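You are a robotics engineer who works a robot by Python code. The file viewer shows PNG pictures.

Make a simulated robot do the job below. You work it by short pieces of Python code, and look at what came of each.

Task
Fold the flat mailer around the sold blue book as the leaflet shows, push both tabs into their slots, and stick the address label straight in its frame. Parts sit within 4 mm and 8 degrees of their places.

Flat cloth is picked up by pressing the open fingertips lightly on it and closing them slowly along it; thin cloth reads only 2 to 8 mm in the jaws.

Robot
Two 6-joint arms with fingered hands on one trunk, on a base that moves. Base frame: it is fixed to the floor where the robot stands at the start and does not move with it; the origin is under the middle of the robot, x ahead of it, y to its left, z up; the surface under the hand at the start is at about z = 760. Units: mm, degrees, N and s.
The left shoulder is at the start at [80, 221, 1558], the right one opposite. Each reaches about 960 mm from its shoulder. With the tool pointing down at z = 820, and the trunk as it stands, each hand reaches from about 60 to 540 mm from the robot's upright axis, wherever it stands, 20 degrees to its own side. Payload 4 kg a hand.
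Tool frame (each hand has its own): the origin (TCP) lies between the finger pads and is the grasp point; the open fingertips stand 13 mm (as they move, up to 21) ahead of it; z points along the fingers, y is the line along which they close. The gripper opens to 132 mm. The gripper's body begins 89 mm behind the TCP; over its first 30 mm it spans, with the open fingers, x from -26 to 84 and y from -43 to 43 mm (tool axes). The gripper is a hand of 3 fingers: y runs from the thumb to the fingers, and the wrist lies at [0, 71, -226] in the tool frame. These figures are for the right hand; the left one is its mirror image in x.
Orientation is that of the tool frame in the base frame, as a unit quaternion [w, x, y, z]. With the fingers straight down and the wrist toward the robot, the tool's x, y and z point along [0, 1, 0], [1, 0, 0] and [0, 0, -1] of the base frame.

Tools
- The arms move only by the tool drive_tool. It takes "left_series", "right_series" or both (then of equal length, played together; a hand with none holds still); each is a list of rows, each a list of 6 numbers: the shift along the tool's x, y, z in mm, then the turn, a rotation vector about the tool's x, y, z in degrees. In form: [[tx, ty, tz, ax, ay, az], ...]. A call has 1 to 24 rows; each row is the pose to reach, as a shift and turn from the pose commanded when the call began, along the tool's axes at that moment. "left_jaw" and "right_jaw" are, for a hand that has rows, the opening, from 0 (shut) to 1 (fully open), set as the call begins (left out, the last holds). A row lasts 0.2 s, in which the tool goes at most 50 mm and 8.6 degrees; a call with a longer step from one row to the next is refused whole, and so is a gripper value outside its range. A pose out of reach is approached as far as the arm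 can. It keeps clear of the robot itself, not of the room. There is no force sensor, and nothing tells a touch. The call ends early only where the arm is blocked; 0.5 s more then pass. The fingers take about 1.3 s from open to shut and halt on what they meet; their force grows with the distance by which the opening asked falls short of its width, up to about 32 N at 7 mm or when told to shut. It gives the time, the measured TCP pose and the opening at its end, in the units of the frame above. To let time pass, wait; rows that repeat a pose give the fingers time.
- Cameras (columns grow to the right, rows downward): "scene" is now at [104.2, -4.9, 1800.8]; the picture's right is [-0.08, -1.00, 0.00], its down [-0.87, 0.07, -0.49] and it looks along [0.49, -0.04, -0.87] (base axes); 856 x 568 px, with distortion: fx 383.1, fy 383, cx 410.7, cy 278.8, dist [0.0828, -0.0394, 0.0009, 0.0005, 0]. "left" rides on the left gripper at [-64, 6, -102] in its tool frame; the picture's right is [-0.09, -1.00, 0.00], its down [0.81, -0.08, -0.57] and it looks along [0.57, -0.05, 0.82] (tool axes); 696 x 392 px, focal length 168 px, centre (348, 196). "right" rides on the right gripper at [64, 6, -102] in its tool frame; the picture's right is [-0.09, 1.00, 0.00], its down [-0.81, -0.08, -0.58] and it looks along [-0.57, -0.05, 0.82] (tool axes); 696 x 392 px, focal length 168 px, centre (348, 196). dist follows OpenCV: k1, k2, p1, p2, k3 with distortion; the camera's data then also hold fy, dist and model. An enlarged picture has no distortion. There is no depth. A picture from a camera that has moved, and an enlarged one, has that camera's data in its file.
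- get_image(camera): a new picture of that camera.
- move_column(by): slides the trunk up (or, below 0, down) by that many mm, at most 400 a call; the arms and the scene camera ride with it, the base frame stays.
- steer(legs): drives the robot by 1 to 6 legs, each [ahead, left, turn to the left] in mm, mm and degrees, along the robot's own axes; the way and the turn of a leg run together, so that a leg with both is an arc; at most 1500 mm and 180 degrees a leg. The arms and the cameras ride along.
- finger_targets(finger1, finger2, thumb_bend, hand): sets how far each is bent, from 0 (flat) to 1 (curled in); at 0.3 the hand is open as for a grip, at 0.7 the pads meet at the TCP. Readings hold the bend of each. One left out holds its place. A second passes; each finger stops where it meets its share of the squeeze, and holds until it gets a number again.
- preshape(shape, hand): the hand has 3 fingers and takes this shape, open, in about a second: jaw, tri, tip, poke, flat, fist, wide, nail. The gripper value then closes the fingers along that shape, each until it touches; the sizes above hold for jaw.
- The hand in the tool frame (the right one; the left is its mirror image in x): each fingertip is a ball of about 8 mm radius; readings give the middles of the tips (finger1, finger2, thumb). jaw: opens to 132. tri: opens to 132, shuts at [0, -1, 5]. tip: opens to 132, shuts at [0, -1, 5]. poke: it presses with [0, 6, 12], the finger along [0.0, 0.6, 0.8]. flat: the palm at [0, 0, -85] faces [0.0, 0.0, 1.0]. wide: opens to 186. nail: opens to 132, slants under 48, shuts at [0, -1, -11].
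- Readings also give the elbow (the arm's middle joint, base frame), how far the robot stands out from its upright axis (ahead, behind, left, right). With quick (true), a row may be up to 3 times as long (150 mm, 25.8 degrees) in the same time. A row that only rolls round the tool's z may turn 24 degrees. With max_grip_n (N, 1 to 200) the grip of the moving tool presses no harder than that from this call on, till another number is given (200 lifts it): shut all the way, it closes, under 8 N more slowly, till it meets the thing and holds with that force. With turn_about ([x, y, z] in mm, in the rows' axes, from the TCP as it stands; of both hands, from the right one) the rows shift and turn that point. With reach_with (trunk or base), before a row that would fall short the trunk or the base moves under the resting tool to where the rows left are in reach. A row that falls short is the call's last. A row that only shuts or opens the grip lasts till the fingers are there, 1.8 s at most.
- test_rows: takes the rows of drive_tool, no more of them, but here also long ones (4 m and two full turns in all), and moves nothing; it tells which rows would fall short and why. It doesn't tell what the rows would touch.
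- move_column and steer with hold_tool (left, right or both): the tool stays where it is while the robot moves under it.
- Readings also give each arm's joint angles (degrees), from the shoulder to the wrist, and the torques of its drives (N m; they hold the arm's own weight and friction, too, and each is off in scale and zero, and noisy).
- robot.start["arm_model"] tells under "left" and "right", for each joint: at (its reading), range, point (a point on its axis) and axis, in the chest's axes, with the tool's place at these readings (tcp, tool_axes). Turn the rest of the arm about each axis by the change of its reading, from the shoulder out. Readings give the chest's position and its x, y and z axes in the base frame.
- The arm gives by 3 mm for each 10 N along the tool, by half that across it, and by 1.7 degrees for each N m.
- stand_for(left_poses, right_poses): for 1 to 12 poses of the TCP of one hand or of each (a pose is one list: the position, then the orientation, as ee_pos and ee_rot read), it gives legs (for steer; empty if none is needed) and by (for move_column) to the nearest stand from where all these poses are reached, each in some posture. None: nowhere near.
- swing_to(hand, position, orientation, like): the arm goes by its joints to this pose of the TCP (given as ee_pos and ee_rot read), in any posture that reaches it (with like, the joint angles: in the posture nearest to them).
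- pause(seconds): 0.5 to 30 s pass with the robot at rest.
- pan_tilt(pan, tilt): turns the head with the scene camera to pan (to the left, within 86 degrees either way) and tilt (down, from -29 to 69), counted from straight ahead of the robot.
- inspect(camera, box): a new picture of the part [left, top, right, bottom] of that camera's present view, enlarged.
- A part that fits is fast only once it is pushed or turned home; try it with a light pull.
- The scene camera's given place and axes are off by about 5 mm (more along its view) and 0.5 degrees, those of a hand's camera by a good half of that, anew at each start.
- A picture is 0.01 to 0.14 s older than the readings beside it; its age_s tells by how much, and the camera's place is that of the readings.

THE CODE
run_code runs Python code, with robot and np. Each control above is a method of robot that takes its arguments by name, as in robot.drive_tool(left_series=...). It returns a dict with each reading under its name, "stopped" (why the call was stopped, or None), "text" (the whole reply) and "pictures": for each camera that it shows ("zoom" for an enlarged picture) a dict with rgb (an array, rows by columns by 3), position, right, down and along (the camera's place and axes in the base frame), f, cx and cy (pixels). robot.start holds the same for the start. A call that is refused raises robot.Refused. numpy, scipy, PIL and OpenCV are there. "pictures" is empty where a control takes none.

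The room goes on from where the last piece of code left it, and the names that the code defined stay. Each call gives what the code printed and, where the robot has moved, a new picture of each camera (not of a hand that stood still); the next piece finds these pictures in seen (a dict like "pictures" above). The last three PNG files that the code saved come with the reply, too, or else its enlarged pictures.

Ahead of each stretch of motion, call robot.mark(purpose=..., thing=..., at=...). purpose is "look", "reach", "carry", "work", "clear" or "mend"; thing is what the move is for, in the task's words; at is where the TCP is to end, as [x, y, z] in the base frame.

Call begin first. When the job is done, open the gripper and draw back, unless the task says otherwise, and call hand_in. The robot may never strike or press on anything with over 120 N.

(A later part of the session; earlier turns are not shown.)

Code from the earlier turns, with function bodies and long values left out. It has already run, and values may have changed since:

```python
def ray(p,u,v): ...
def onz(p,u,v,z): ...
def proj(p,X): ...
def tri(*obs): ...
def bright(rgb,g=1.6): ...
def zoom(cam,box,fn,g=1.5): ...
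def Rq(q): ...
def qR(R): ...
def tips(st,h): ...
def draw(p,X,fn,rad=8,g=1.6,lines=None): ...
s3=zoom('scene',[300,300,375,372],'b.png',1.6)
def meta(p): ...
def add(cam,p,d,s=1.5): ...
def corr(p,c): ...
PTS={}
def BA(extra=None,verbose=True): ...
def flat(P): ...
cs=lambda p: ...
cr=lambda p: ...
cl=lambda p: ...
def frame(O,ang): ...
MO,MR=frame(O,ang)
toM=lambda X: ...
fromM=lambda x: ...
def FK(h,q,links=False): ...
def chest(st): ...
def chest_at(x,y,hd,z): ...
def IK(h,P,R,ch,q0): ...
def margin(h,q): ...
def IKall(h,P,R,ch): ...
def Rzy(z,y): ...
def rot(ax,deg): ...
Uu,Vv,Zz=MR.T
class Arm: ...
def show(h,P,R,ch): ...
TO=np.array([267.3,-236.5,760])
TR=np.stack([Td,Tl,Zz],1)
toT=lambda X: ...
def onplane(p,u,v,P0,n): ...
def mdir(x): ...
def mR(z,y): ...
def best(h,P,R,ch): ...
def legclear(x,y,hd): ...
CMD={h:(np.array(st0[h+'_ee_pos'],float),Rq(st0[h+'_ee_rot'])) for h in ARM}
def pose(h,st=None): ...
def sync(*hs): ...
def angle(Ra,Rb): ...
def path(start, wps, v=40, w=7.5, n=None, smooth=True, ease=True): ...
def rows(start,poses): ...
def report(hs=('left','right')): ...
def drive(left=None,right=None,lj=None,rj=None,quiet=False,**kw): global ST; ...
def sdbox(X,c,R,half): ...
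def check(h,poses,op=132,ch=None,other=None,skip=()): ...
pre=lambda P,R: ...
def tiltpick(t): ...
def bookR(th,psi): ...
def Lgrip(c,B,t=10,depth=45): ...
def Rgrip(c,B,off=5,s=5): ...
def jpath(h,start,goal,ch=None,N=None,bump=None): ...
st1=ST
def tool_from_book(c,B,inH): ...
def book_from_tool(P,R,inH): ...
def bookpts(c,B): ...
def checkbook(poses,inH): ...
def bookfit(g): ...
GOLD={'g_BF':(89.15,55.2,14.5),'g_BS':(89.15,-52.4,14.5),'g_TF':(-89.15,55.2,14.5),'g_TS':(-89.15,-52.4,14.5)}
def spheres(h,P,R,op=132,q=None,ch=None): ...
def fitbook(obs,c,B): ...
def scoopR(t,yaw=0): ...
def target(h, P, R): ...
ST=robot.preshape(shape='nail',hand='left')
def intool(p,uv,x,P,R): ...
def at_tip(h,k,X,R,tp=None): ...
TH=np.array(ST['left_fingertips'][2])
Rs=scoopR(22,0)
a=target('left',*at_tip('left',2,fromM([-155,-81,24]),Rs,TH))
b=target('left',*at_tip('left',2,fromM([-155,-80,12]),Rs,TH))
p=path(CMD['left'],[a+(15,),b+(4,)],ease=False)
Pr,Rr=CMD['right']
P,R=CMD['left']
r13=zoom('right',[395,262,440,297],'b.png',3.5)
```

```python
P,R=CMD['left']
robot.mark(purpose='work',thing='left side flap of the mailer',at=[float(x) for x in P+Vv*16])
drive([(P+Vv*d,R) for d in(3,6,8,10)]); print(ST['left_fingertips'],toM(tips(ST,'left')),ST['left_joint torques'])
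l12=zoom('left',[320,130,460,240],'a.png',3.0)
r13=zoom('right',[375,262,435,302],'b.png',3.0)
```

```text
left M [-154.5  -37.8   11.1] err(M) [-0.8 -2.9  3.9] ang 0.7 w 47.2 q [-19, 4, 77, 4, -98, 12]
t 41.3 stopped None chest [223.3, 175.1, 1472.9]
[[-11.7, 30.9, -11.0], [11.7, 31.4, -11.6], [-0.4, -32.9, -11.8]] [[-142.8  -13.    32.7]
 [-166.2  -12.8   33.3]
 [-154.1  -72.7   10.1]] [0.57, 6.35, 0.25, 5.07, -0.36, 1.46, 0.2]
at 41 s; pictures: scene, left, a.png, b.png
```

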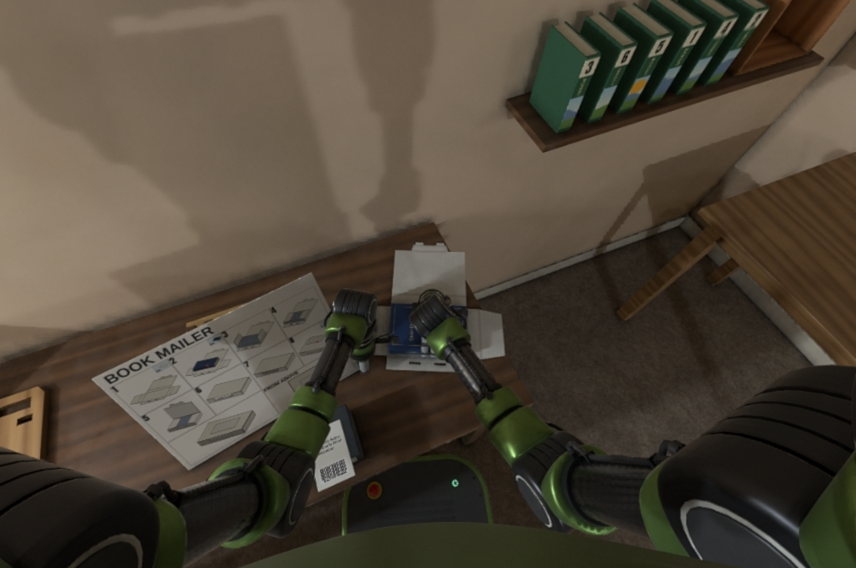

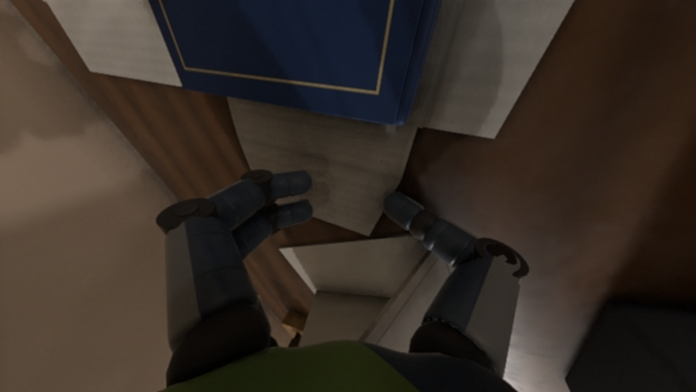

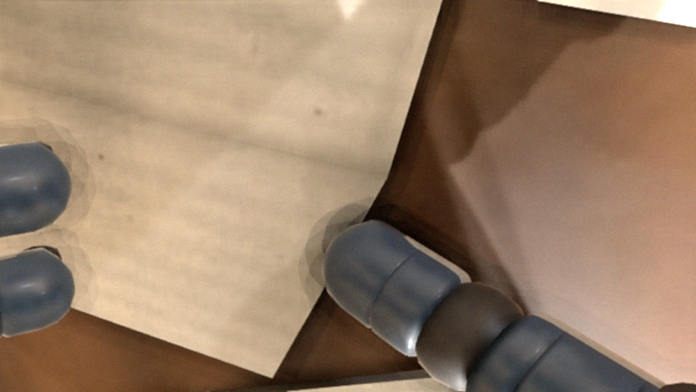

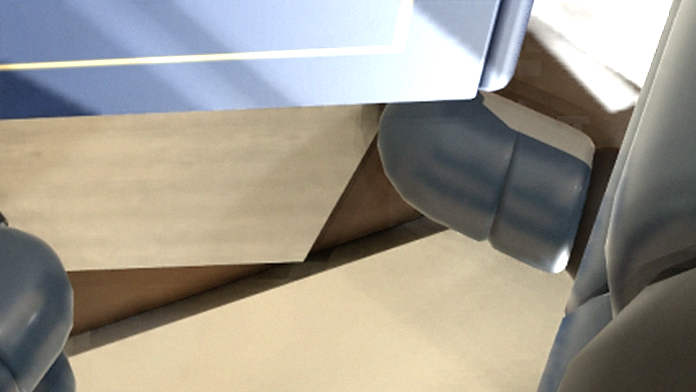

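```python
P,R=CMD['left']
drive([(P+Vv*a+Zz*b+Uu*c,R) for a,b,c in((.5,1.5,0),(1,3,0),(1.3,5,0),(1.5,7.5,.3),(1.5,10,.6))]); print(ST['left_fingertips'],toM(tips(ST,'left')),ST['left_joint torques'])
l12=zoom('left',[320,130,460,240],'a.png',3.0)
r13=zoom('right',[365,262,435,312],'b.png',3.0)
```

```text
left M [-154.2  -35.9   15.5] err(M) [-1.1 -2.6 -1.7] ang 0.3 w 48.1 q [-19, 3, 78, 4, -99, 12]
t 42.9 stopped None chest [224.4, 174.5, 1472.8]
[[-11.7, 30.9, -11.0], [11.7, 31.4, -11.6], [-0.2, -33.7, -10.7]] [[-142.5  -11.4   37.2]
 [-165.9  -11.1   37.9]
 [-154.   -71.2   12.9]] [0.52, 8.46, 0.38, 10.57, -0.22, 0.69, 0.06]
at 43 s; pictures: scene, left, a.png, b.png
```

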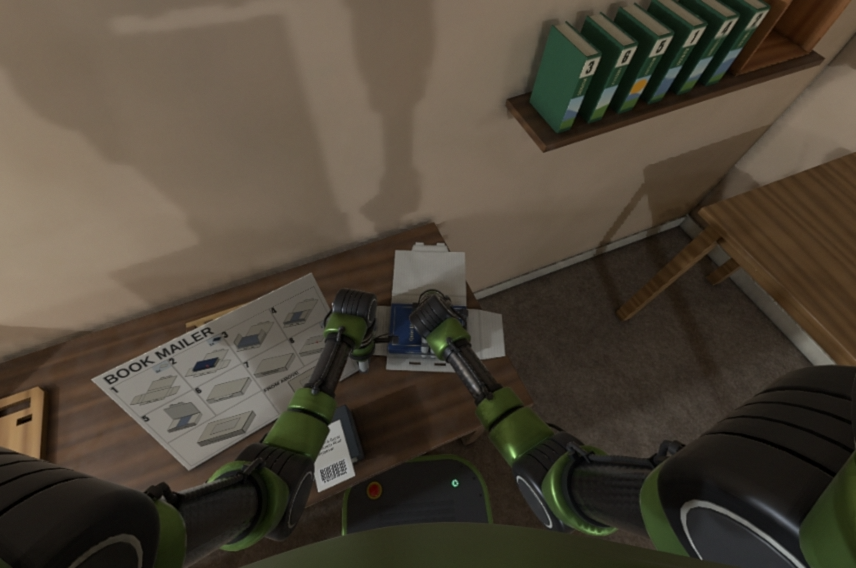

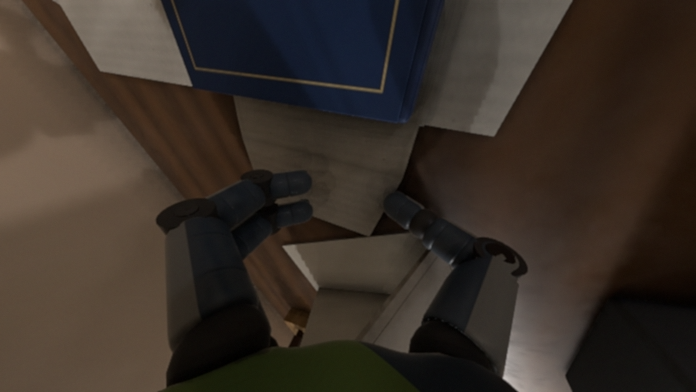

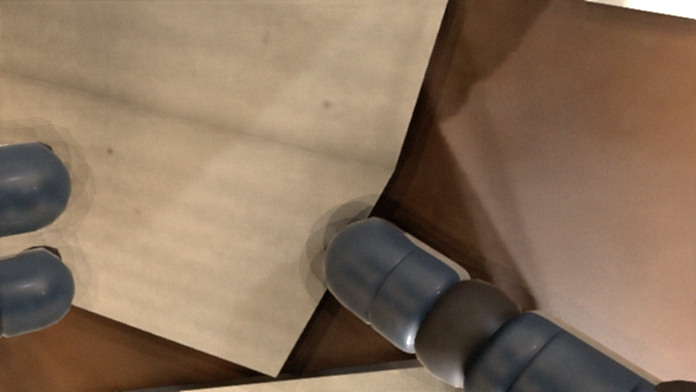

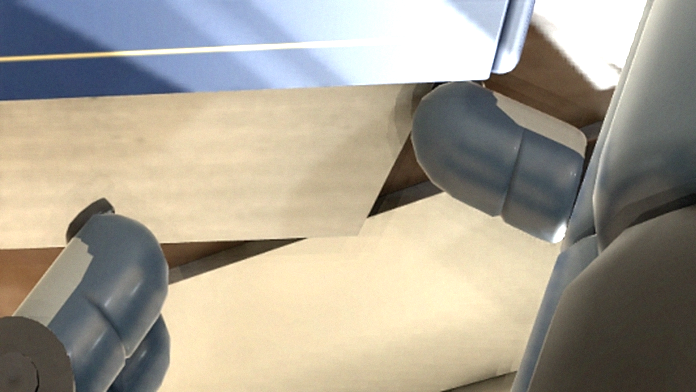

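```python
P,R=CMD['left']
drive([(P+Vv*a+Zz*b+Uu*c,R) for a,b,c in((.2,2.5,.2),(.4,5,.6),(.6,7.5,1.1),(.8,10,1.7),(1,12,2.4))]); print(ST['left_fingertips'],toM(tips(ST,'left')),ST['left_joint torques'])
l12=zoom('left',[260,90,460,260],'a.png',3.0)
r13=zoom('right',[300,250,440,330],'b.png',2.5)
```

```text
left M [-151.7  -31.9   28.8] err(M) [-1.   0.4 -0.4] ang 0.1 w 46.4 q [-19, 3, 81, 4, -101, 13]
t 45.1 stopped None chest [224.7, 174.7, 1472.6]
[[-11.7, 30.9, -11.0], [11.7, 31.4, -11.6], [-0.4, -32.6, -11.5]] [[-140.    -7.5   50.6]
 [-163.4   -7.2   51.3]
 [-151.3  -66.5   27.2]] [0.58, 7.21, 0.45, 8.54, -0.14, -0.11, 0.03]
at 45 s; pictures: scene, left, a.png, b.png
```

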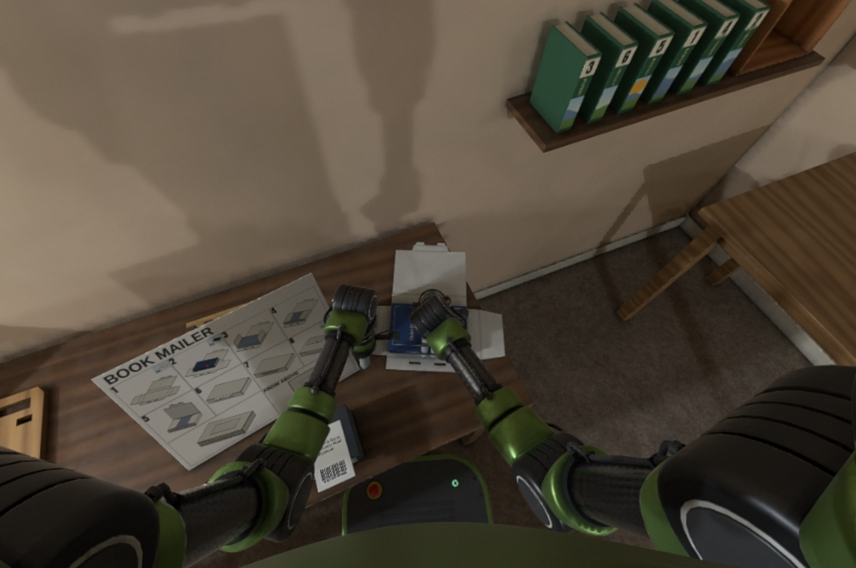

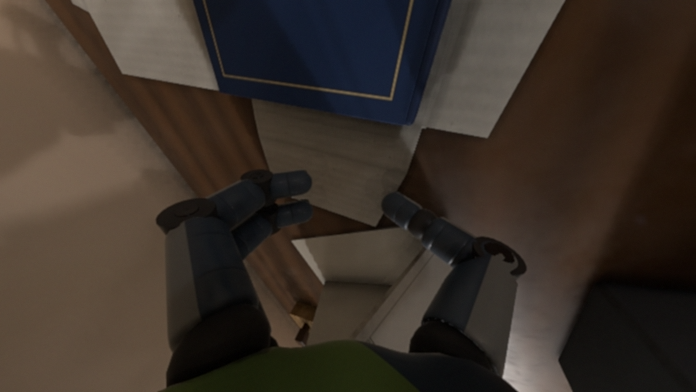

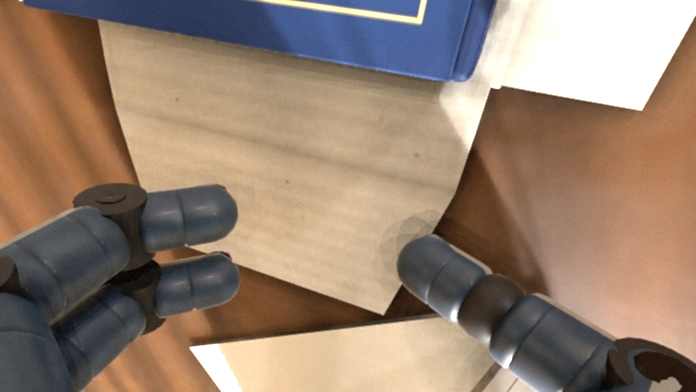

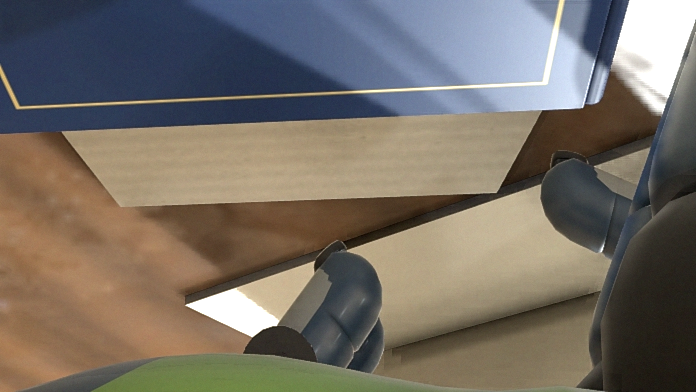

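```python
def onu(p,uv,u): return toM(onplane(p,*uv,fromM([u,0,0]),Uu))
def onv(p,uv,v): return toM(onplane(p,*uv,fromM([0,v,0]),Vv))
print(onu(cr(r13),(121,207),-197.1),onu(cr(r13),(499,192),-197))
print(onu(cl(l12),(384,315),-197), toM(tri((cl(l12),384,315),(cr(r13),499,192))[0]))
r14=zoom('right',[400,270,432,298],'a.png',3.0); draw(cr(r14),tips(ST,'left'),'a.png',g=3.5)
r15=zoom('right',[345,288,390,325],'b.png',3.0); draw(cr(r15),tips(ST,'left'),'b.png',g=3.5)
print(toM(seen['right']['position']) if 'right' in seen else toM(r15['position']))
l13=zoom('left',[385,100,470,150],'c.png',3.0)
```

```text
[-197.1   59.5    4. ] [-197.   -56.6    3.6]
[-197.   -56.6    5.1] [-198.9  -56.7    2.9]
[ 68.8  -6.5 123.4]
at 45 s; pictures: a.png, b.png, c.png
```

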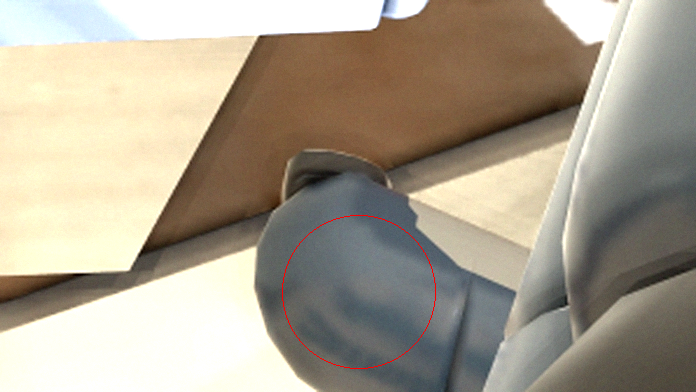

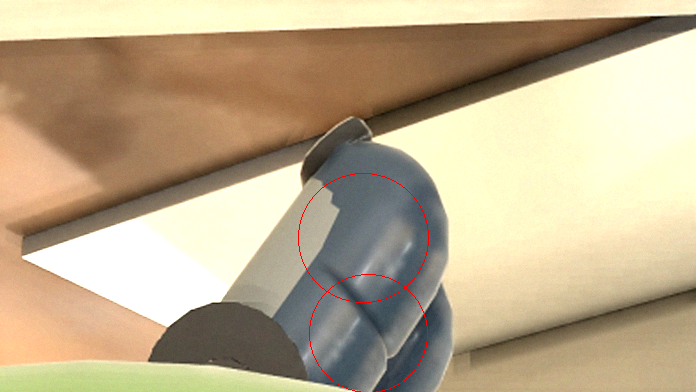

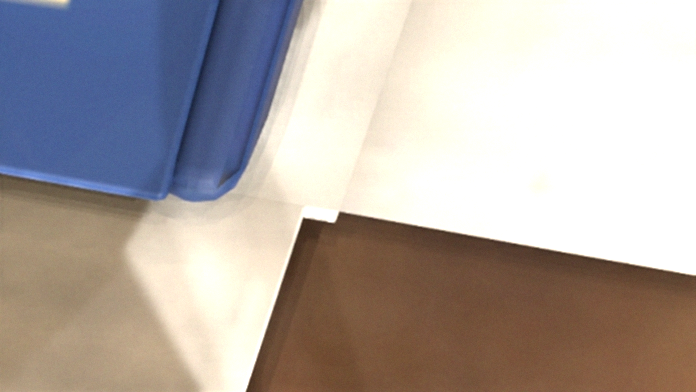

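```python
L0=robot.start['pictures']['left']; R0p=robot.start['pictures']['right']
print('rear table legs',onz(cl(L0),501,151,0),onz(cl(L0),520,133,0),onz(cl(L0),578,80,0),onz(cl(L0),425,225,0))
print('rear table top edge',[onz(cl(L0),*uv,750) for uv in[(495,318),(696,228)]])
print('right table',[onz(cr(R0p),*uv,0) for uv in[(204,201),(314,222)]],[onz(cr(R0p),*uv,750) for uv in[(50,295),(300,320),(195,355)]])
S1=st1['pictures']['scene']; print([onz(cs(S1),*uv,750) for uv in[(683,227),(820,385)]],onz(cs(S1),614,324,0))
print('table corner',PTS['tFR'],[toT(onz(cs(seen['scene']),*uv,760)) for uv in[(533,406),(432,222),(380,473),(250,528)]])
s12=zoom('scene',[400,210,560,450],'a.png',2.0)
C2=TO+TR@[50,78,0]; H2=-20.67+2; print(C2)
def bookgrip(c,hd,z=12):
    Rm=frame(c,np.radians(hd))[1]; return np.array([c[0],c[1],760+z])+Rm@[3.6,1.2,0],Rzy([0,0,-1],-Rm[:,1])
Cm=TO+TR@[120,115,0]
check('right',[bookgrip(Cm,-42)],145)
for back,u0,hd in[(480,0,-18),(520,0,-18),(500,-40,-20)]:
    F=frame(C2,np.radians(H2)); b=F[0]+F[1]@[u0,-back,0]; print(b,legclear(b[0],b[1],hd))
    ch=chest_at(b[0],b[1],hd,1473); check('right',[bookgrip(Cm,-42)],145,ch); check('right',[bookgrip(C2,H2)],145,ch)
```

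```text
rear table legs [-407.   509.5    0. ] [-454.5  388.9    0. ] [-577.4  103.5    0. ] [-145.6 1218.9    0. ]
rear table top edge [array([-173.4, 1113. ,  750. ]), array([-366.1,  466.4,  750. ])]
right table [array([-598.8, -846.7,    0. ]), array([  220.9, -1137.8,     0. ])] [array([-588.1, -735.1,  750. ]), array([  311.6, -1031.9,   750. ]), array([ -543.5, -1577. ,   750. ])]
Traceback (most recent call last):
  File "code52", line 5, in <module>
    S1=st1['pictures']['scene']; print([onz(cs(S1),*uv,750) for uv in[(683,227),(820,385)]],onz(cs(S1),614,324,0))
       ~~~~~~~~~~~~~~~^^^^^^^^^
KeyError: 'scene'
at 45 s; pictures: none, as the robot has not moved
```

```python
print('table corner',PTS['tFR'],[toT(onz(cs(seen['scene']),*uv,760)) for uv in[(533,406),(432,222),(380,473),(250,528)]])
s12=zoom('scene',[400,210,560,450],'a.png',2.0)
C2=TO+TR@[50,78,0]; H2=-20.67+2; print(C2)
def bookgrip(c,hd,z=12):
    Rm=frame(c,np.radians(hd))[1]; return np.array([c[0],c[1],760+z])+Rm@[3.6,1.2,0],Rzy([0,0,-1],-Rm[:,1])
Cm=TO+TR@[130,115,0]
check('right',[bookgrip(Cm,-42)],145)
for back,u0,hd in[(480,0,-18),(520,0,-18),(500,-40,-20)]:
    F=frame(C2,np.radians(H2)); b=F[0]+F[1]@[u0,-back,0]; print(b,legclear(b[0],b[1],hd))
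    ch=chest_at(b[0],b[1],hd,1473); check('right',[bookgrip(Cm,-42)],145,ch); check('right',[bookgrip(C2,H2)],145,ch)
```

```text
table corner [ 264.2 -237.1  760.1] [array([-6.5,  4.2,  0. ]), array([595.2,   8.6,   0. ]), array([ -6.8, 390.6,   0. ]), array([  0.6, 670.8,   0. ])]
[ 341.6 -181.2  760. ]
right 1 rows; margin (24, 0, [-17, -19, 97, -21, -42, -148]) jump 0 end [-17, -19, 97, -21, -42, -148] {'table': (-2, 0, 0)}
[-113.1  -27.5  760. ] 198.65091525737859
right 1 rows; margin (44, 0, [-33, 24, 46, -42, -54, -103]) jump 0 end [-33, 24, 46, -42, -54, -103] {'table': (-2, 0, 0)}
right 1 rows; margin (39, 0, [-33, 4, 74, -29, -47, -133]) jump 0 end [-33, 4, 74, -29, -47, -133] {'table': (-2, 0, 10)}
[-151.   -14.7  760. ] 238.64818043334787
right 1 rows; margin (26, 0, [-31, 35, 28, -46, -47, -98]) jump 0 end [-31, 35, 28, -46, -47, -98] {'table': (-2, 0, 0)}
right 1 rows; margin (37, 0, [-30, 10, 67, -27, -45, -135]) jump 0 end [-30, 10, 67, -27, -45, -135] {'table': (-2, 0, 10)}
[-119.3   16.8  760. ] 220.12732565477808
right 1 rows; margin (42, 0, [-30, 25, 44, -41, -50, -107]) jump 0 end [-30, 25, 44, -41, -50, -107] {'table': (-2, 0, 0)}
right 1 rows; margin (31, 0, [-28, 5, 73, -24, -44, -141]) jump 0 end [-28, 5, 73, -24, -44, -141] {'table': (-2, 0, 10)}
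at 45 s; pictures: a.png
```

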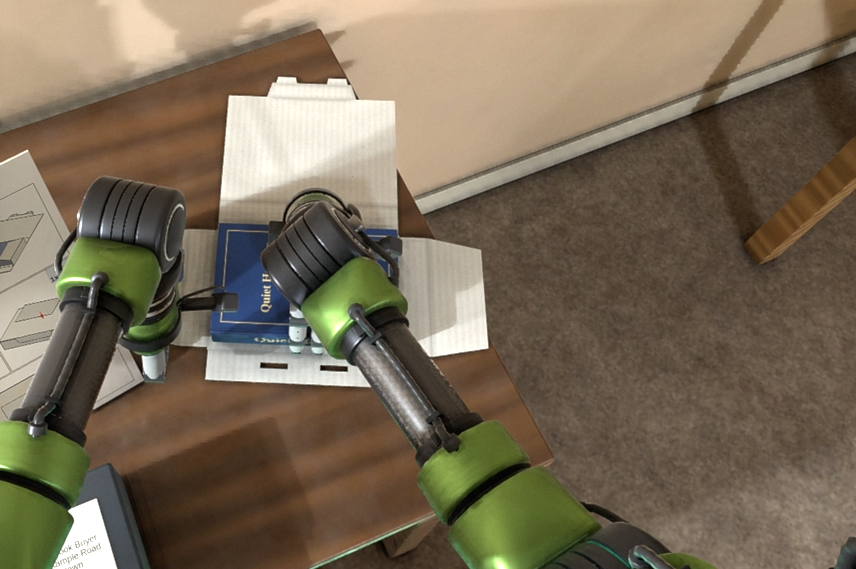

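```python
P,R=CMD['left']
pl=path(CMD['left'],[(fromM([-150,-55,70]),scoopR(28,0)),(fromM([-160,-90,130]),scoopR(45,0))],v=25)
check('left',pl,48,other=([pose('right')],145))
Pr,Rr=CMD['right']; e=(Pr-pose('right')[0])[2]
z0=toM(Pr)[2]
pr=[(Pr+[0,0,4],Rr)]*2+[(Pr+[0,0,zz-z0],Rr) for zz in(20,17,14.5,12.5,11)]
robot.mark(purpose='mend',thing='mailer: fingertips on it to slide it to the table corner',at=[float(x) for x in pr[-1][0]])
drive(pl,pr,rj=142/186); print(ST['right_fingertips'],toM(tips(ST,'right')),ST['right_joint torques'])
print(toT(onz(cs(s12),553,458,760)),toT(onz(cs(s12),321,29,760)),toT(onz(cs(s12),310,568,760)))
```

```text
left 6 rows; margin (13, 1, [-21, -3, 92, 3, -102, 14]) jump 8 end [-25, -20, 115, -1, -90, 18] {'leaflet': (22, 0, 11), 'table': (14, 0, 10), 'hand': (40, 0, (18, 18)), 'disp': (68, 5, 12)}
left M [-161.2  -88.9  129.5] err(M) [-1.2  1.1 -0.5] ang 0.2 w 46.4 q [-24, -20, 115, -2, -90, 18]
right M [ 3.9  1.7 13.5] err(M) [0.3 2.5 2.5] ang 0.1 w 141.4 q [-25, 0, 80, -28, -47, -133]
t 47.1 stopped None chest [224.9, 174.7, 1472.6]
[[12.0, 78.9, 1.7], [-12.1, 79.6, 2.8], [-0.5, -80.9, 0.9]] [[ 14.7 -77.3  11. ]
 [ -9.4 -77.6  10.1]
 [  4.6  82.7  13.3]] [-0.5, 8.49, 0.45, 7.46, -0.13, 0.06, -0.02]
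[-1.3  0.5  0. ] [591.7   1.6   0. ] [ -5.4 269.8   0. ]
at 47 s; pictures: scene, right, left
```

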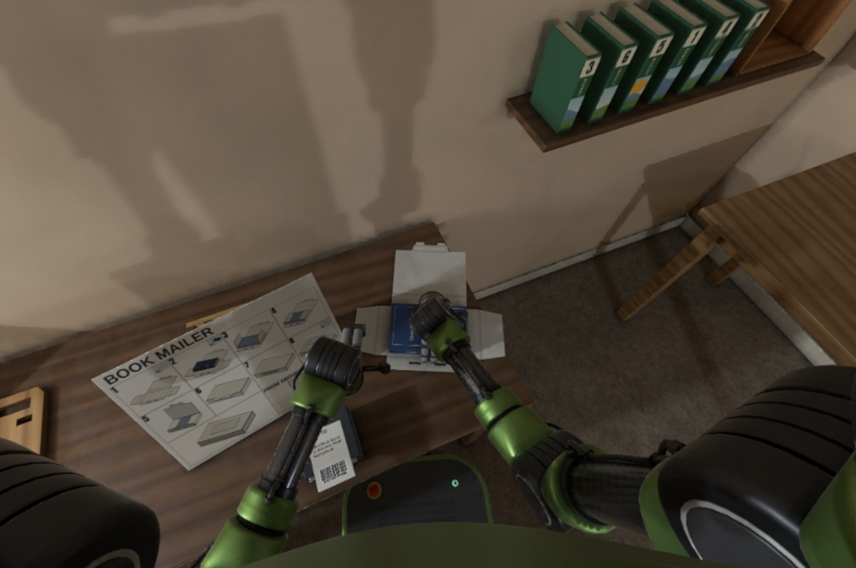

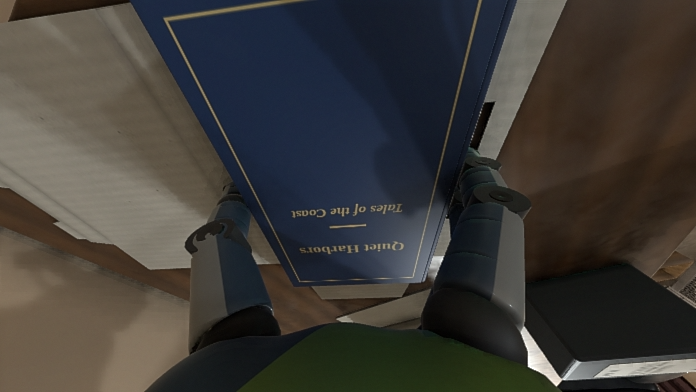

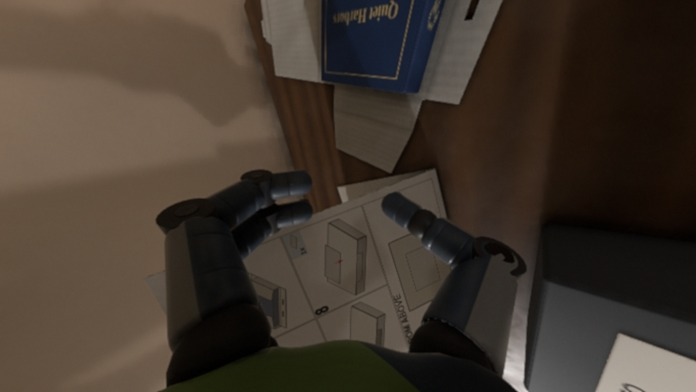

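```python
Pr,Rr=CMD['right']; P_before=pose('right')
d=Cm-MO; d[2]=0
robot.mark(purpose='carry',thing='mailer with the book, to the table corner',at=[float(x) for x in bookgrip(C2,H2)[0]])
drive(right=[(Pr-[0,0,2.5],Rr)]+path((Pr-[0,0,2.5],Rr),[(Pr-[0,0,2.5]+d*.4,Rr)],v=12)); print(ST['right_fingertips'],toM(tips(ST,'right')))
s13=zoom('scene',[360,240,520,400],'a.png',2.0)
```

```text
right M [ 39.  -35.9  12.9] err(M) [-2.8  3.6  4.4] ang 0.3 w 134.6 q [-23, -7, 87, -26, -47, -136]
t 49.2 stopped None chest [225.1, 175.1, 1472.6]
[[12.8, 74.7, 4.2], [-12.4, 76.6, 4.1], [-0.5, -80.9, 0.9]] [[  50.4 -110.8    8.4]
 [  25.2 -112.3    8.9]
 [  39.8   45.    12.1]]
at 49 s; pictures: scene, right, a.png
```

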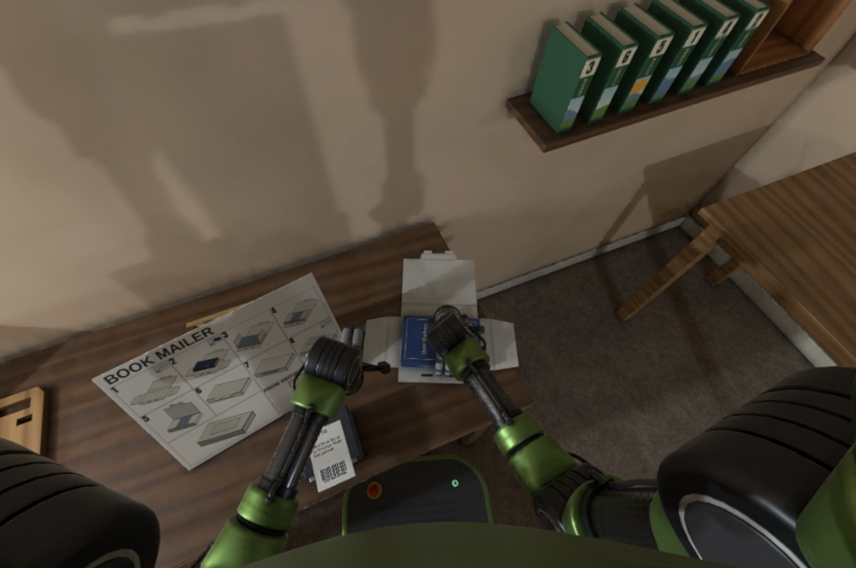

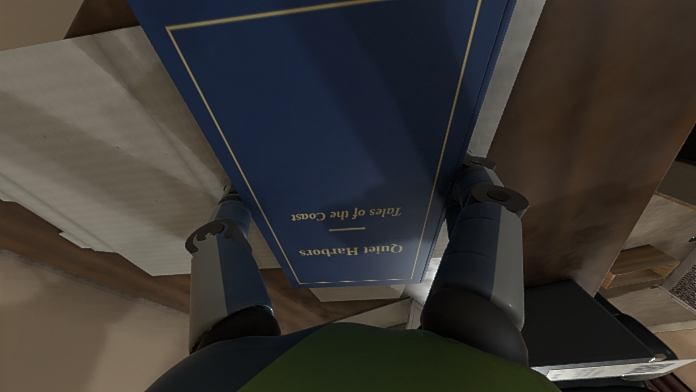

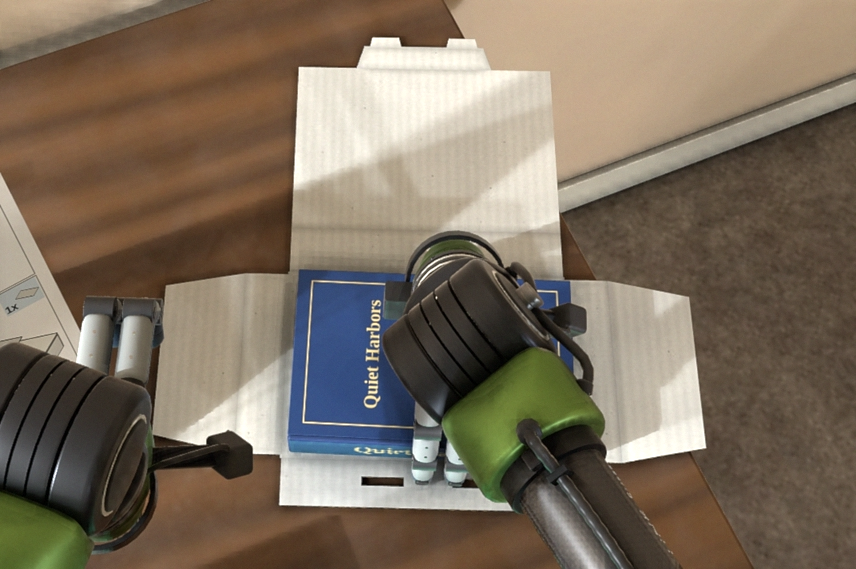

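```python
MP={'BL':(-104.3,70.5),'BR':(104.3,70.5),'FL':(-104.3,-70.8),'FR':(104.3,-70.8),'FwL':(-103.7,-105.9),'FwR':(103.7,-105.9),'Lf_b':(-196.8,58),'Lf_f':(-196.8,-58),'Rf_b':(196.8,58),'Rf_f':(196.8,-58),'lidL':(-103.8,257.8),'lidR':(103.8,257.8)}
def fit2d(obs,model,z):
    A=np.array([model[n][:2] for p,n,uv in obs]); Bp=np.array([onz(p,*uv,z)[:2] for p,n,uv in obs])
    a,b=A-A.mean(0),Bp-Bp.mean(0); th=np.arctan2((a[:,0]*b[:,1]-a[:,1]*b[:,0]).sum(),(a*b).sum())
    R=rot(Zz,np.degrees(th))[:2,:2]; c=Bp.mean(0)-R@A.mean(0)
    print('res',np.round(((Bp-c)@R-A).ravel(),1)); return np.array([c[0],c[1],760]),np.degrees(th)+90
q=cs(s13)
mc,mh=fit2d([(q,'lidL',(299,67)),(q,'lidR',(550,71)),(q,'Lf_b',(166,285)),(q,'Rf_b',(690,297)),(q,'Rf_f',(706,448)),(q,'FwL',(279,505)),(q,'FL',(281,455))],MP,764.7)
kc,kh=fit2d([(q,'g_TF',(312,281)),(q,'g_TS',(303,423)),(q,'g_BF',(557,291))],GOLD,793.5)
print(toM(mc),mh,toT(mc),(kc-mc)@frame(mc,np.radians(mh))[1],kh-mh)
```

```text
res [-0.1 -0.6 -0.3 -0.1 -0.5  0.5  0.9 -0.   0.1  0.1 -0.3 -0.1  0.1  0.3]
res [-0.3 -0.  -0.5 -0.3  0.8  0.3]
[ 29.2 -28.2   0. ] -43.80838184741822 [219.7 147.7   0. ] [ 2.5 -5.6  0. ] -1.3129485397672056
at 49 s; pictures: none, as the robot has not moved
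```

```python
Pr,Rr=CMD['right']; Pb=pose('right')[0]
P1=Pr+mdir([-1.5,2,-1]); d=Cm-mc; d[2]=0
drive(right=[(P1,Rr)]*3+path((P1,Rr),[(P1+d*.7,rot(Zz,2)@Rr)],v=13),rj=0.6); print(ST['right_fingertips'],toM(tips(ST,'right')),(pose('right')[0]-Pb)@MR)
s13=zoom('scene',[370,260,540,430],'a.png',2.0)
```

```text
right M [ 84.1 -81.   14.4] err(M) [-2.6  4.6  6.9] ang 0.5 w 127.4 q [-19, -17, 96, -22, -43, -143]
t 51.6 stopped None chest [224.4, 175.5, 1474.4]
[[11.4, 74.9, 4.5], [-11.6, 74.3, 4.4], [-0.6, -75.2, 2.8]] [[  96.6 -155.6    9.4]
 [  73.6 -155.4    9.9]
 [  82.3   -5.8   11.9]] [ 45.2 -45.1   1.5]
at 52 s; pictures: scene, right, a.png
```

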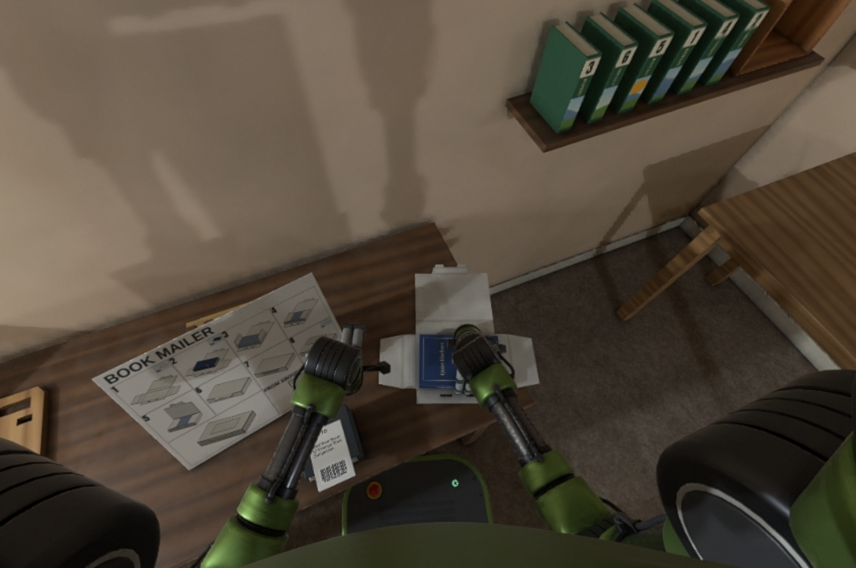

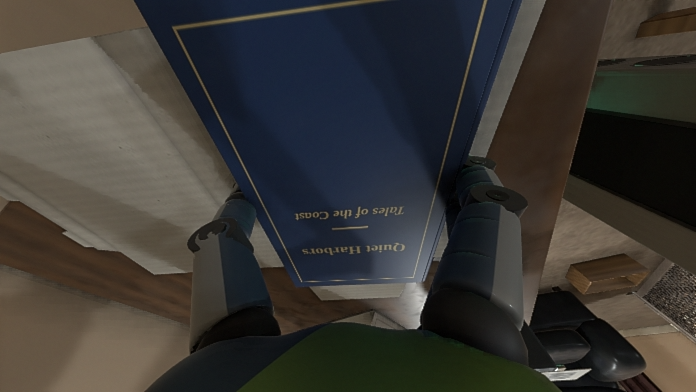

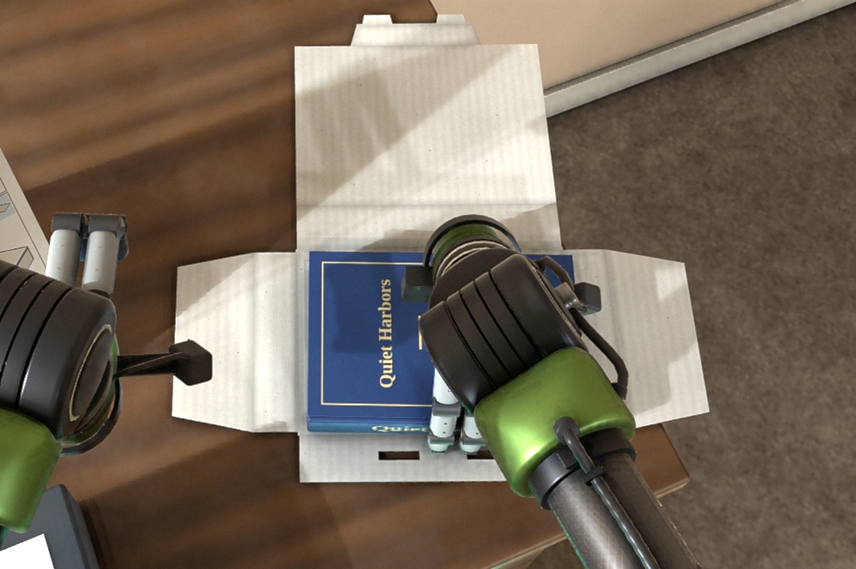

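```python
q=cs(s13); mc0=mc
mc,mh=fit2d([(q,'lidL',(295,46)),(q,'lidR',(537,44)),(q,'Lf_b',(178,267)),(q,'Lf_f',(172,416)),(q,'Rf_b',(684,262)),(q,'Rf_f',(709,412)),(q,'FwL',(300,482)),(q,'FL',(299,433))],MP,764.7)
kc,kh=fit2d([(q,'g_TF',(323,262)),(q,'g_TS',(322,404))],GOLD,793.5)
print(toM(mc),mh,toT(mc),(kc-mc)@frame(mc,np.radians(mh))[1],kh-mh)
F=frame(C2,np.radians(H2)); B2=F[0]+F[1]@[0,-480,0]
for f in np.linspace(0,1,5):
    b=np.array([221.4,174.2])*(1-f)+B2[:2]*f; hd=-37.9*(1-f)-18*f; ch=chest_at(b[0],b[1],hd,1473); check('right',[pose('right')],128,ch)
```

```text
res [ 0.3 -0.1 -0.3 -0.5 -0.1  0.1 -0.5  0.1  0.3  0.6 -0.1 -0.1  0.   0.1
  0.3 -0.2]
res [ 0.   0.1  0.  -0.1]
[ 73.4 -75.2   0. ] -41.88824882205998 [158.8 126.4   0. ] [ 3.2 -7.8  0. ] -1.597136005031075
right 1 rows; margin (29, 0, [-19, -17, 95, -22, -43, -143]) jump 0 end [-19, -17, 95, -22, -43, -143] {'table': (0, 0, 0)}
right 1 rows; margin (45, 0, [-28, -9, 89, -31, -50, -127]) jump 0 end [-28, -9, 89, -31, -50, -127] {'table': (0, 0, 0)}
right 1 rows; margin (55, 0, [-32, 1, 78, -35, -55, -117]) jump 0 end [-32, 1, 78, -35, -55, -117] {'table': (0, 0, 0)}
right 1 rows; margin (59, 0, [-33, 13, 64, -38, -56, -109]) jump 0 end [-33, 13, 64, -38, -56, -109] {'table': (0, 0, 0)}
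right 1 rows; margin (37, 0, [-33, 29, 39, -43, -52, -99]) jump 0 end [-33, 29, 39, -43, -52, -99] {'table': (0, 0, 0)}
at 52 s; pictures: none, as the robot has not moved
```

```python
def leg_to(x,y,hd):
    x0,y0,h0=ST['robot x, y, heading']; th=np.radians(hd-h0)
    k=(th/2)/np.sin(th/2) if abs(th)>1e-6 else 1
    d=rot(Zz,-(h0+np.degrees(th)/2))@np.array([x-x0,y-y0,0])*k
    return [float(d[0]),float(d[1]),float(np.degrees(th))]
print(leg_to(B2[0],B2[1],-18)); Pb=pose('right'); Cb=CMD['right']
ST=robot.steer(legs=[leg_to(B2[0],B2[1],-18)],hold_tool='right'); print(ST['text'])
sync('left'); print((pose('right')[0]-Pb[0])@MR,angle(Pb[1],pose('right')[1])); report()
```

```text
[-201.89060562086817, -336.62009456963494, 19.9]
time_s: 59.8
left_ee_pos: [313.3, -51.9, 888.1]
left_ee_rot: [0.321, 0.779, 0.498, 0.206]
left_grip_width: 46.4
left_shape: nail
left_bend: [0.6, 0.6, 0.48]
left_fingertips: [[-11.7, 30.9, -11.0], [11.7, 31.4, -11.6], [-0.4, -32.6, -11.5]]
left_joint angles: [-24.5, -20.3, 0.0, 115.0, -1.5, -90.0, 17.5]
left_joint torques: [0.52, 1.93, 0.65, 9.95, -0.08, 0.26, 0.0]
left_elbow: [-39.6, 226.5, 1110.3]
right_ee_pos: [444.2, -174.3, 774.2]
right_ee_rot: [0.007, -0.397, 0.918, 0.002]
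right_grip_width: 126.8
right_shape: wide
right_bend: [0.31, 0.31, 0.32]
right_fingertips: [[11.9, 72.5, 4.3], [-11.4, 72.8, 2.9], [-0.9, -75.7, 2.6]]
right_joint angles: [-32.6, 27.2, 0.0, 42.0, -42.4, -53.1, -100.4]
right_joint torques: [-4.24, 11.85, 0.51, 3.96, 1.1, 1.3, 0.51]
right_elbow: [93.0, -207.1, 1156.6]
trunk travel left (down, up): [-726.0, 114.0]
robot x, y, heading: [-114.3, -23.0, -18.1]
stands out: [659.0, 290.0, 326.0, 320.0]
chest position: [-112.1, -23.9, 1473.0]
chest axes: [[0.9518, -0.3066, -0.0003], [0.3066, 0.9518, 0.0003], [0.0002, -0.0004, 1.0]]
head pan, tilt: [-4.5, 60.6]
[ 0.7 -5.9 -0.2] 0.5798136205132166
left M [  89.7 -266.   128.1] err(M) [0. 0. 0.] ang 0.0 w 46.4 q [-24, -20, 115, -2, -90, 18]
right M [ 84.9 -86.8  14.2] err(M) [-1.8 -1.2  6.7] ang 0.5 w 126.8 q [-33, 27, 42, -42, -53, -100]
t 59.8 stopped None chest [-112.1, -23.9, 1473.0]
at 60 s; pictures: scene, right, left
```

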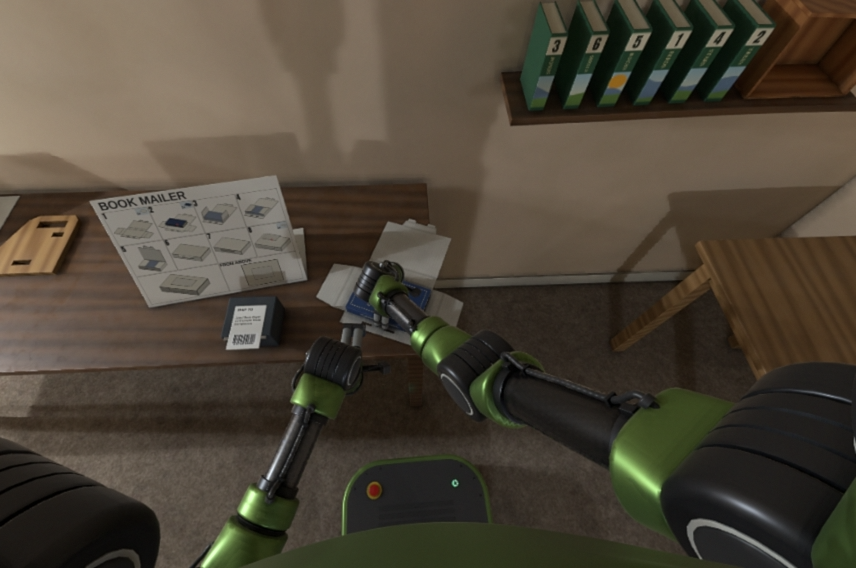

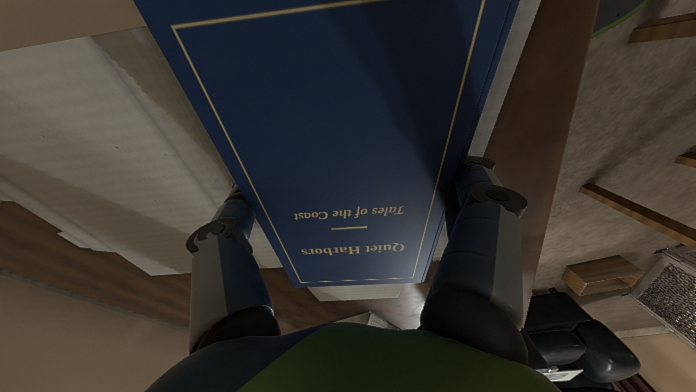

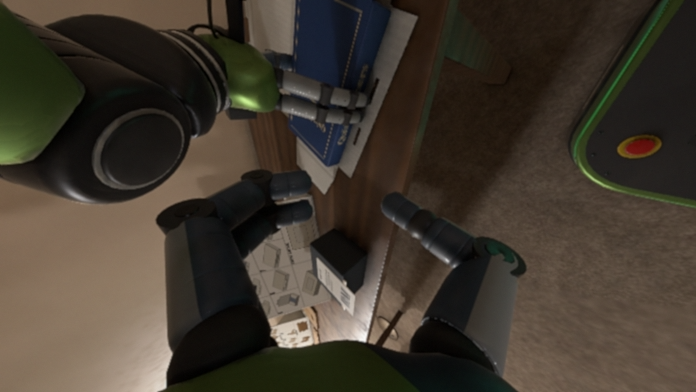

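```python
s14=zoom('scene',[300,205,480,375],'a.png',2.0)
s15=zoom('scene',[120,230,320,310],'b.png',2.0)
l14=zoom('left',[280,0,480,200],'c.png',2.2)
```

```text
at 60 s; pictures: a.png, b.png, c.png
```

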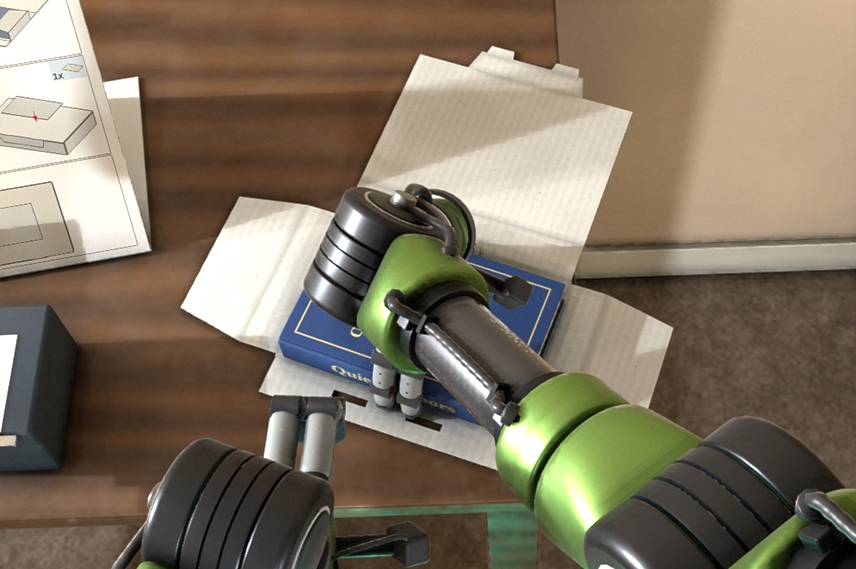

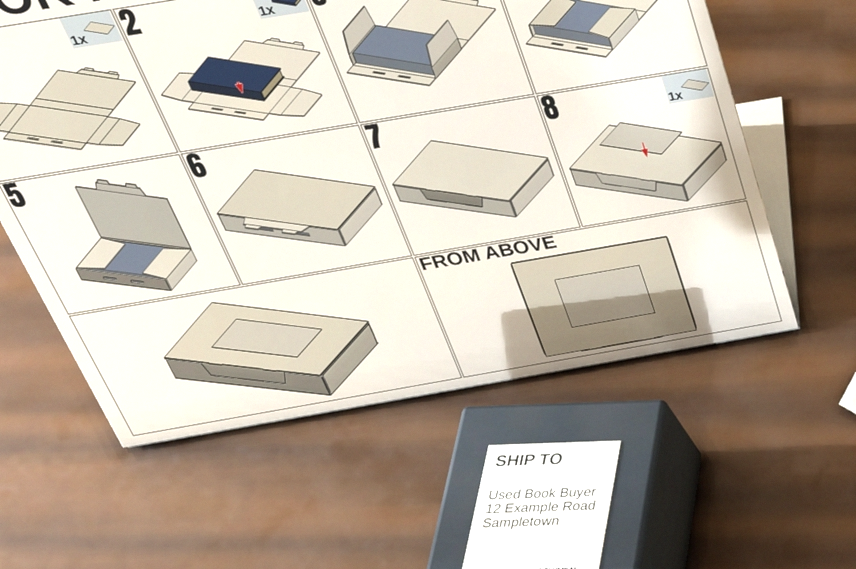

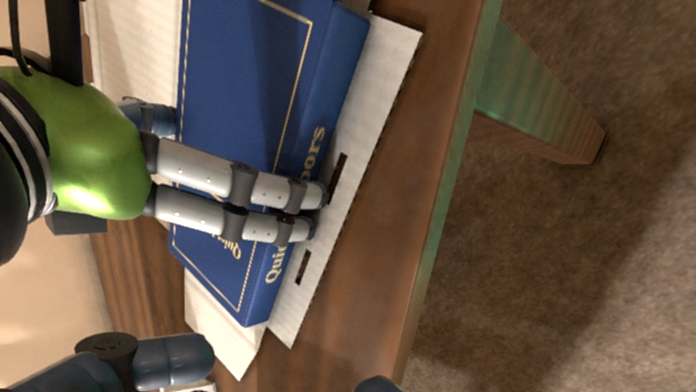

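```python
q=cs(s14)
mc,mh=fit2d([(q,'lidL',(421,55)),(q,'lidR',(632,113)),(q,'Lf_b',(239,197)),(q,'Lf_f',(181,309)),(q,'Rf_b',(673,328)),(q,'FwL',(259,391))],MP,764.7)
print(toM(mc),mh,toT(mc))
print('edge',[toT(onz(q,*uv,760)) for uv in[(0,517),(130,514),(340,507),(520,503),(557,60),(555,5)]], [toT(onz(cl(l14),*uv,760)) for uv in[(483,0),(440,200),(400,350)]])
print('label',tri((cs(s15),488,444),(cs(s3),358,143)),PTS['lb_TL'])
MO1,MR1=MO,MR
MO,MR=frame(C2,np.radians(H2)); Uu,Vv,Zz=MR.T
def rigid(pose_,c0,h0,c1,h1):
    R=rot(Zz,h1-h0); return c1+R@(pose_[0]-c0),R@pose_[1]
pr=path(CMD['right'],[rigid(CMD['right'],mc,mh,mc+(C2-mc)*f,mh+(H2-mh)*f) for f in(.3,.6,.9)],v=13,w=3)
pl=path(CMD['left'],[(fromM([-175,-120,70]),scoopR(55,0))],v=18)
check('right',pr,128); check('left',pl,48,other=(pr,128))
```

```text
res [ 1.  -0.6 -0.6 -0.9 -0.9  0.3  0.3 -0.3 -0.1  0.5  0.3  1. ]
[ 75.4 -79.8   0. ] -41.60537341229454 [153.8 126.4   0. ]
edge [array([ -4.4, 454.9,   0. ]), array([ -5.1, 354.4,   0. ]), array([ -4.6, 192.3,   0. ]), array([-5.8, 53.2,  0. ]), array([423.8,   3. ,   0. ]), array([490.7,   1.6,   0. ])] [array([-3.4, 60.1,  0. ]), array([ -6.9, 135.4,   0. ]), array([ -5.8, 227.1,   0. ])]
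label (array([554. , 201.4, 837.4]), [0.0, 0.0]) [554.4 201.3 836.6]
right 9 rows; margin (39, 0, [-32, 27, 41, -43, -51, -100]) jump 6 end [-32, 5, 73, -31, -47, -128] {'table': (-7, 5, 0)}
left 7 rows; margin (27, 0, [-24, -21, 114, -2, -88, 18]) jump 5 end [-20, -33, 108, -5, -62, 21] {'hand': (46, 0, (6, 18))}
at 60 s; pictures: none, as the robot has not moved
```

```python
C2=TO+TR@[44,79,0]; MO,MR=frame(C2,np.radians(H2)); Uu,Vv,Zz=MR.T
pr=path(CMD['right'],[rigid(CMD['right'],mc,mh,mc+(C2-mc)*f,mh+(H2-mh)*f) for f in(.3,.6,.93)],v=13,w=3)
pl=path(CMD['left'],[(fromM([-175,-125,70]),scoopR(55,0))],v=18)
robot.mark(purpose='carry',thing='mailer with the book, to the table corner',at=[float(x) for x in pr[-1][0]])
drive(pl,pr); print(ST['right_fingertips'])
s14=zoom('scene',[300,240,490,400],'a.png',2.0)
```

```text
left M [-178.1 -123.5   70.6] err(M) [-3.1  1.5  0.6] ang 0.2 w 46.4 q [-21, -35, 110, -6, -61, 23]
right M [ 7.   4.1 14.8] err(M) [-0.6  3.   7.3] ang 0.5 w 126.8 q [-32, 3, 76, -30, -49, -130]
t 62.3 stopped None chest [-111.1, -24.0, 1472.2]
[[11.9, 72.5, 4.3], [-11.4, 72.8, 2.9], [-0.9, -75.7, 2.6]]
at 62 s; pictures: scene, right, left, a.png
```

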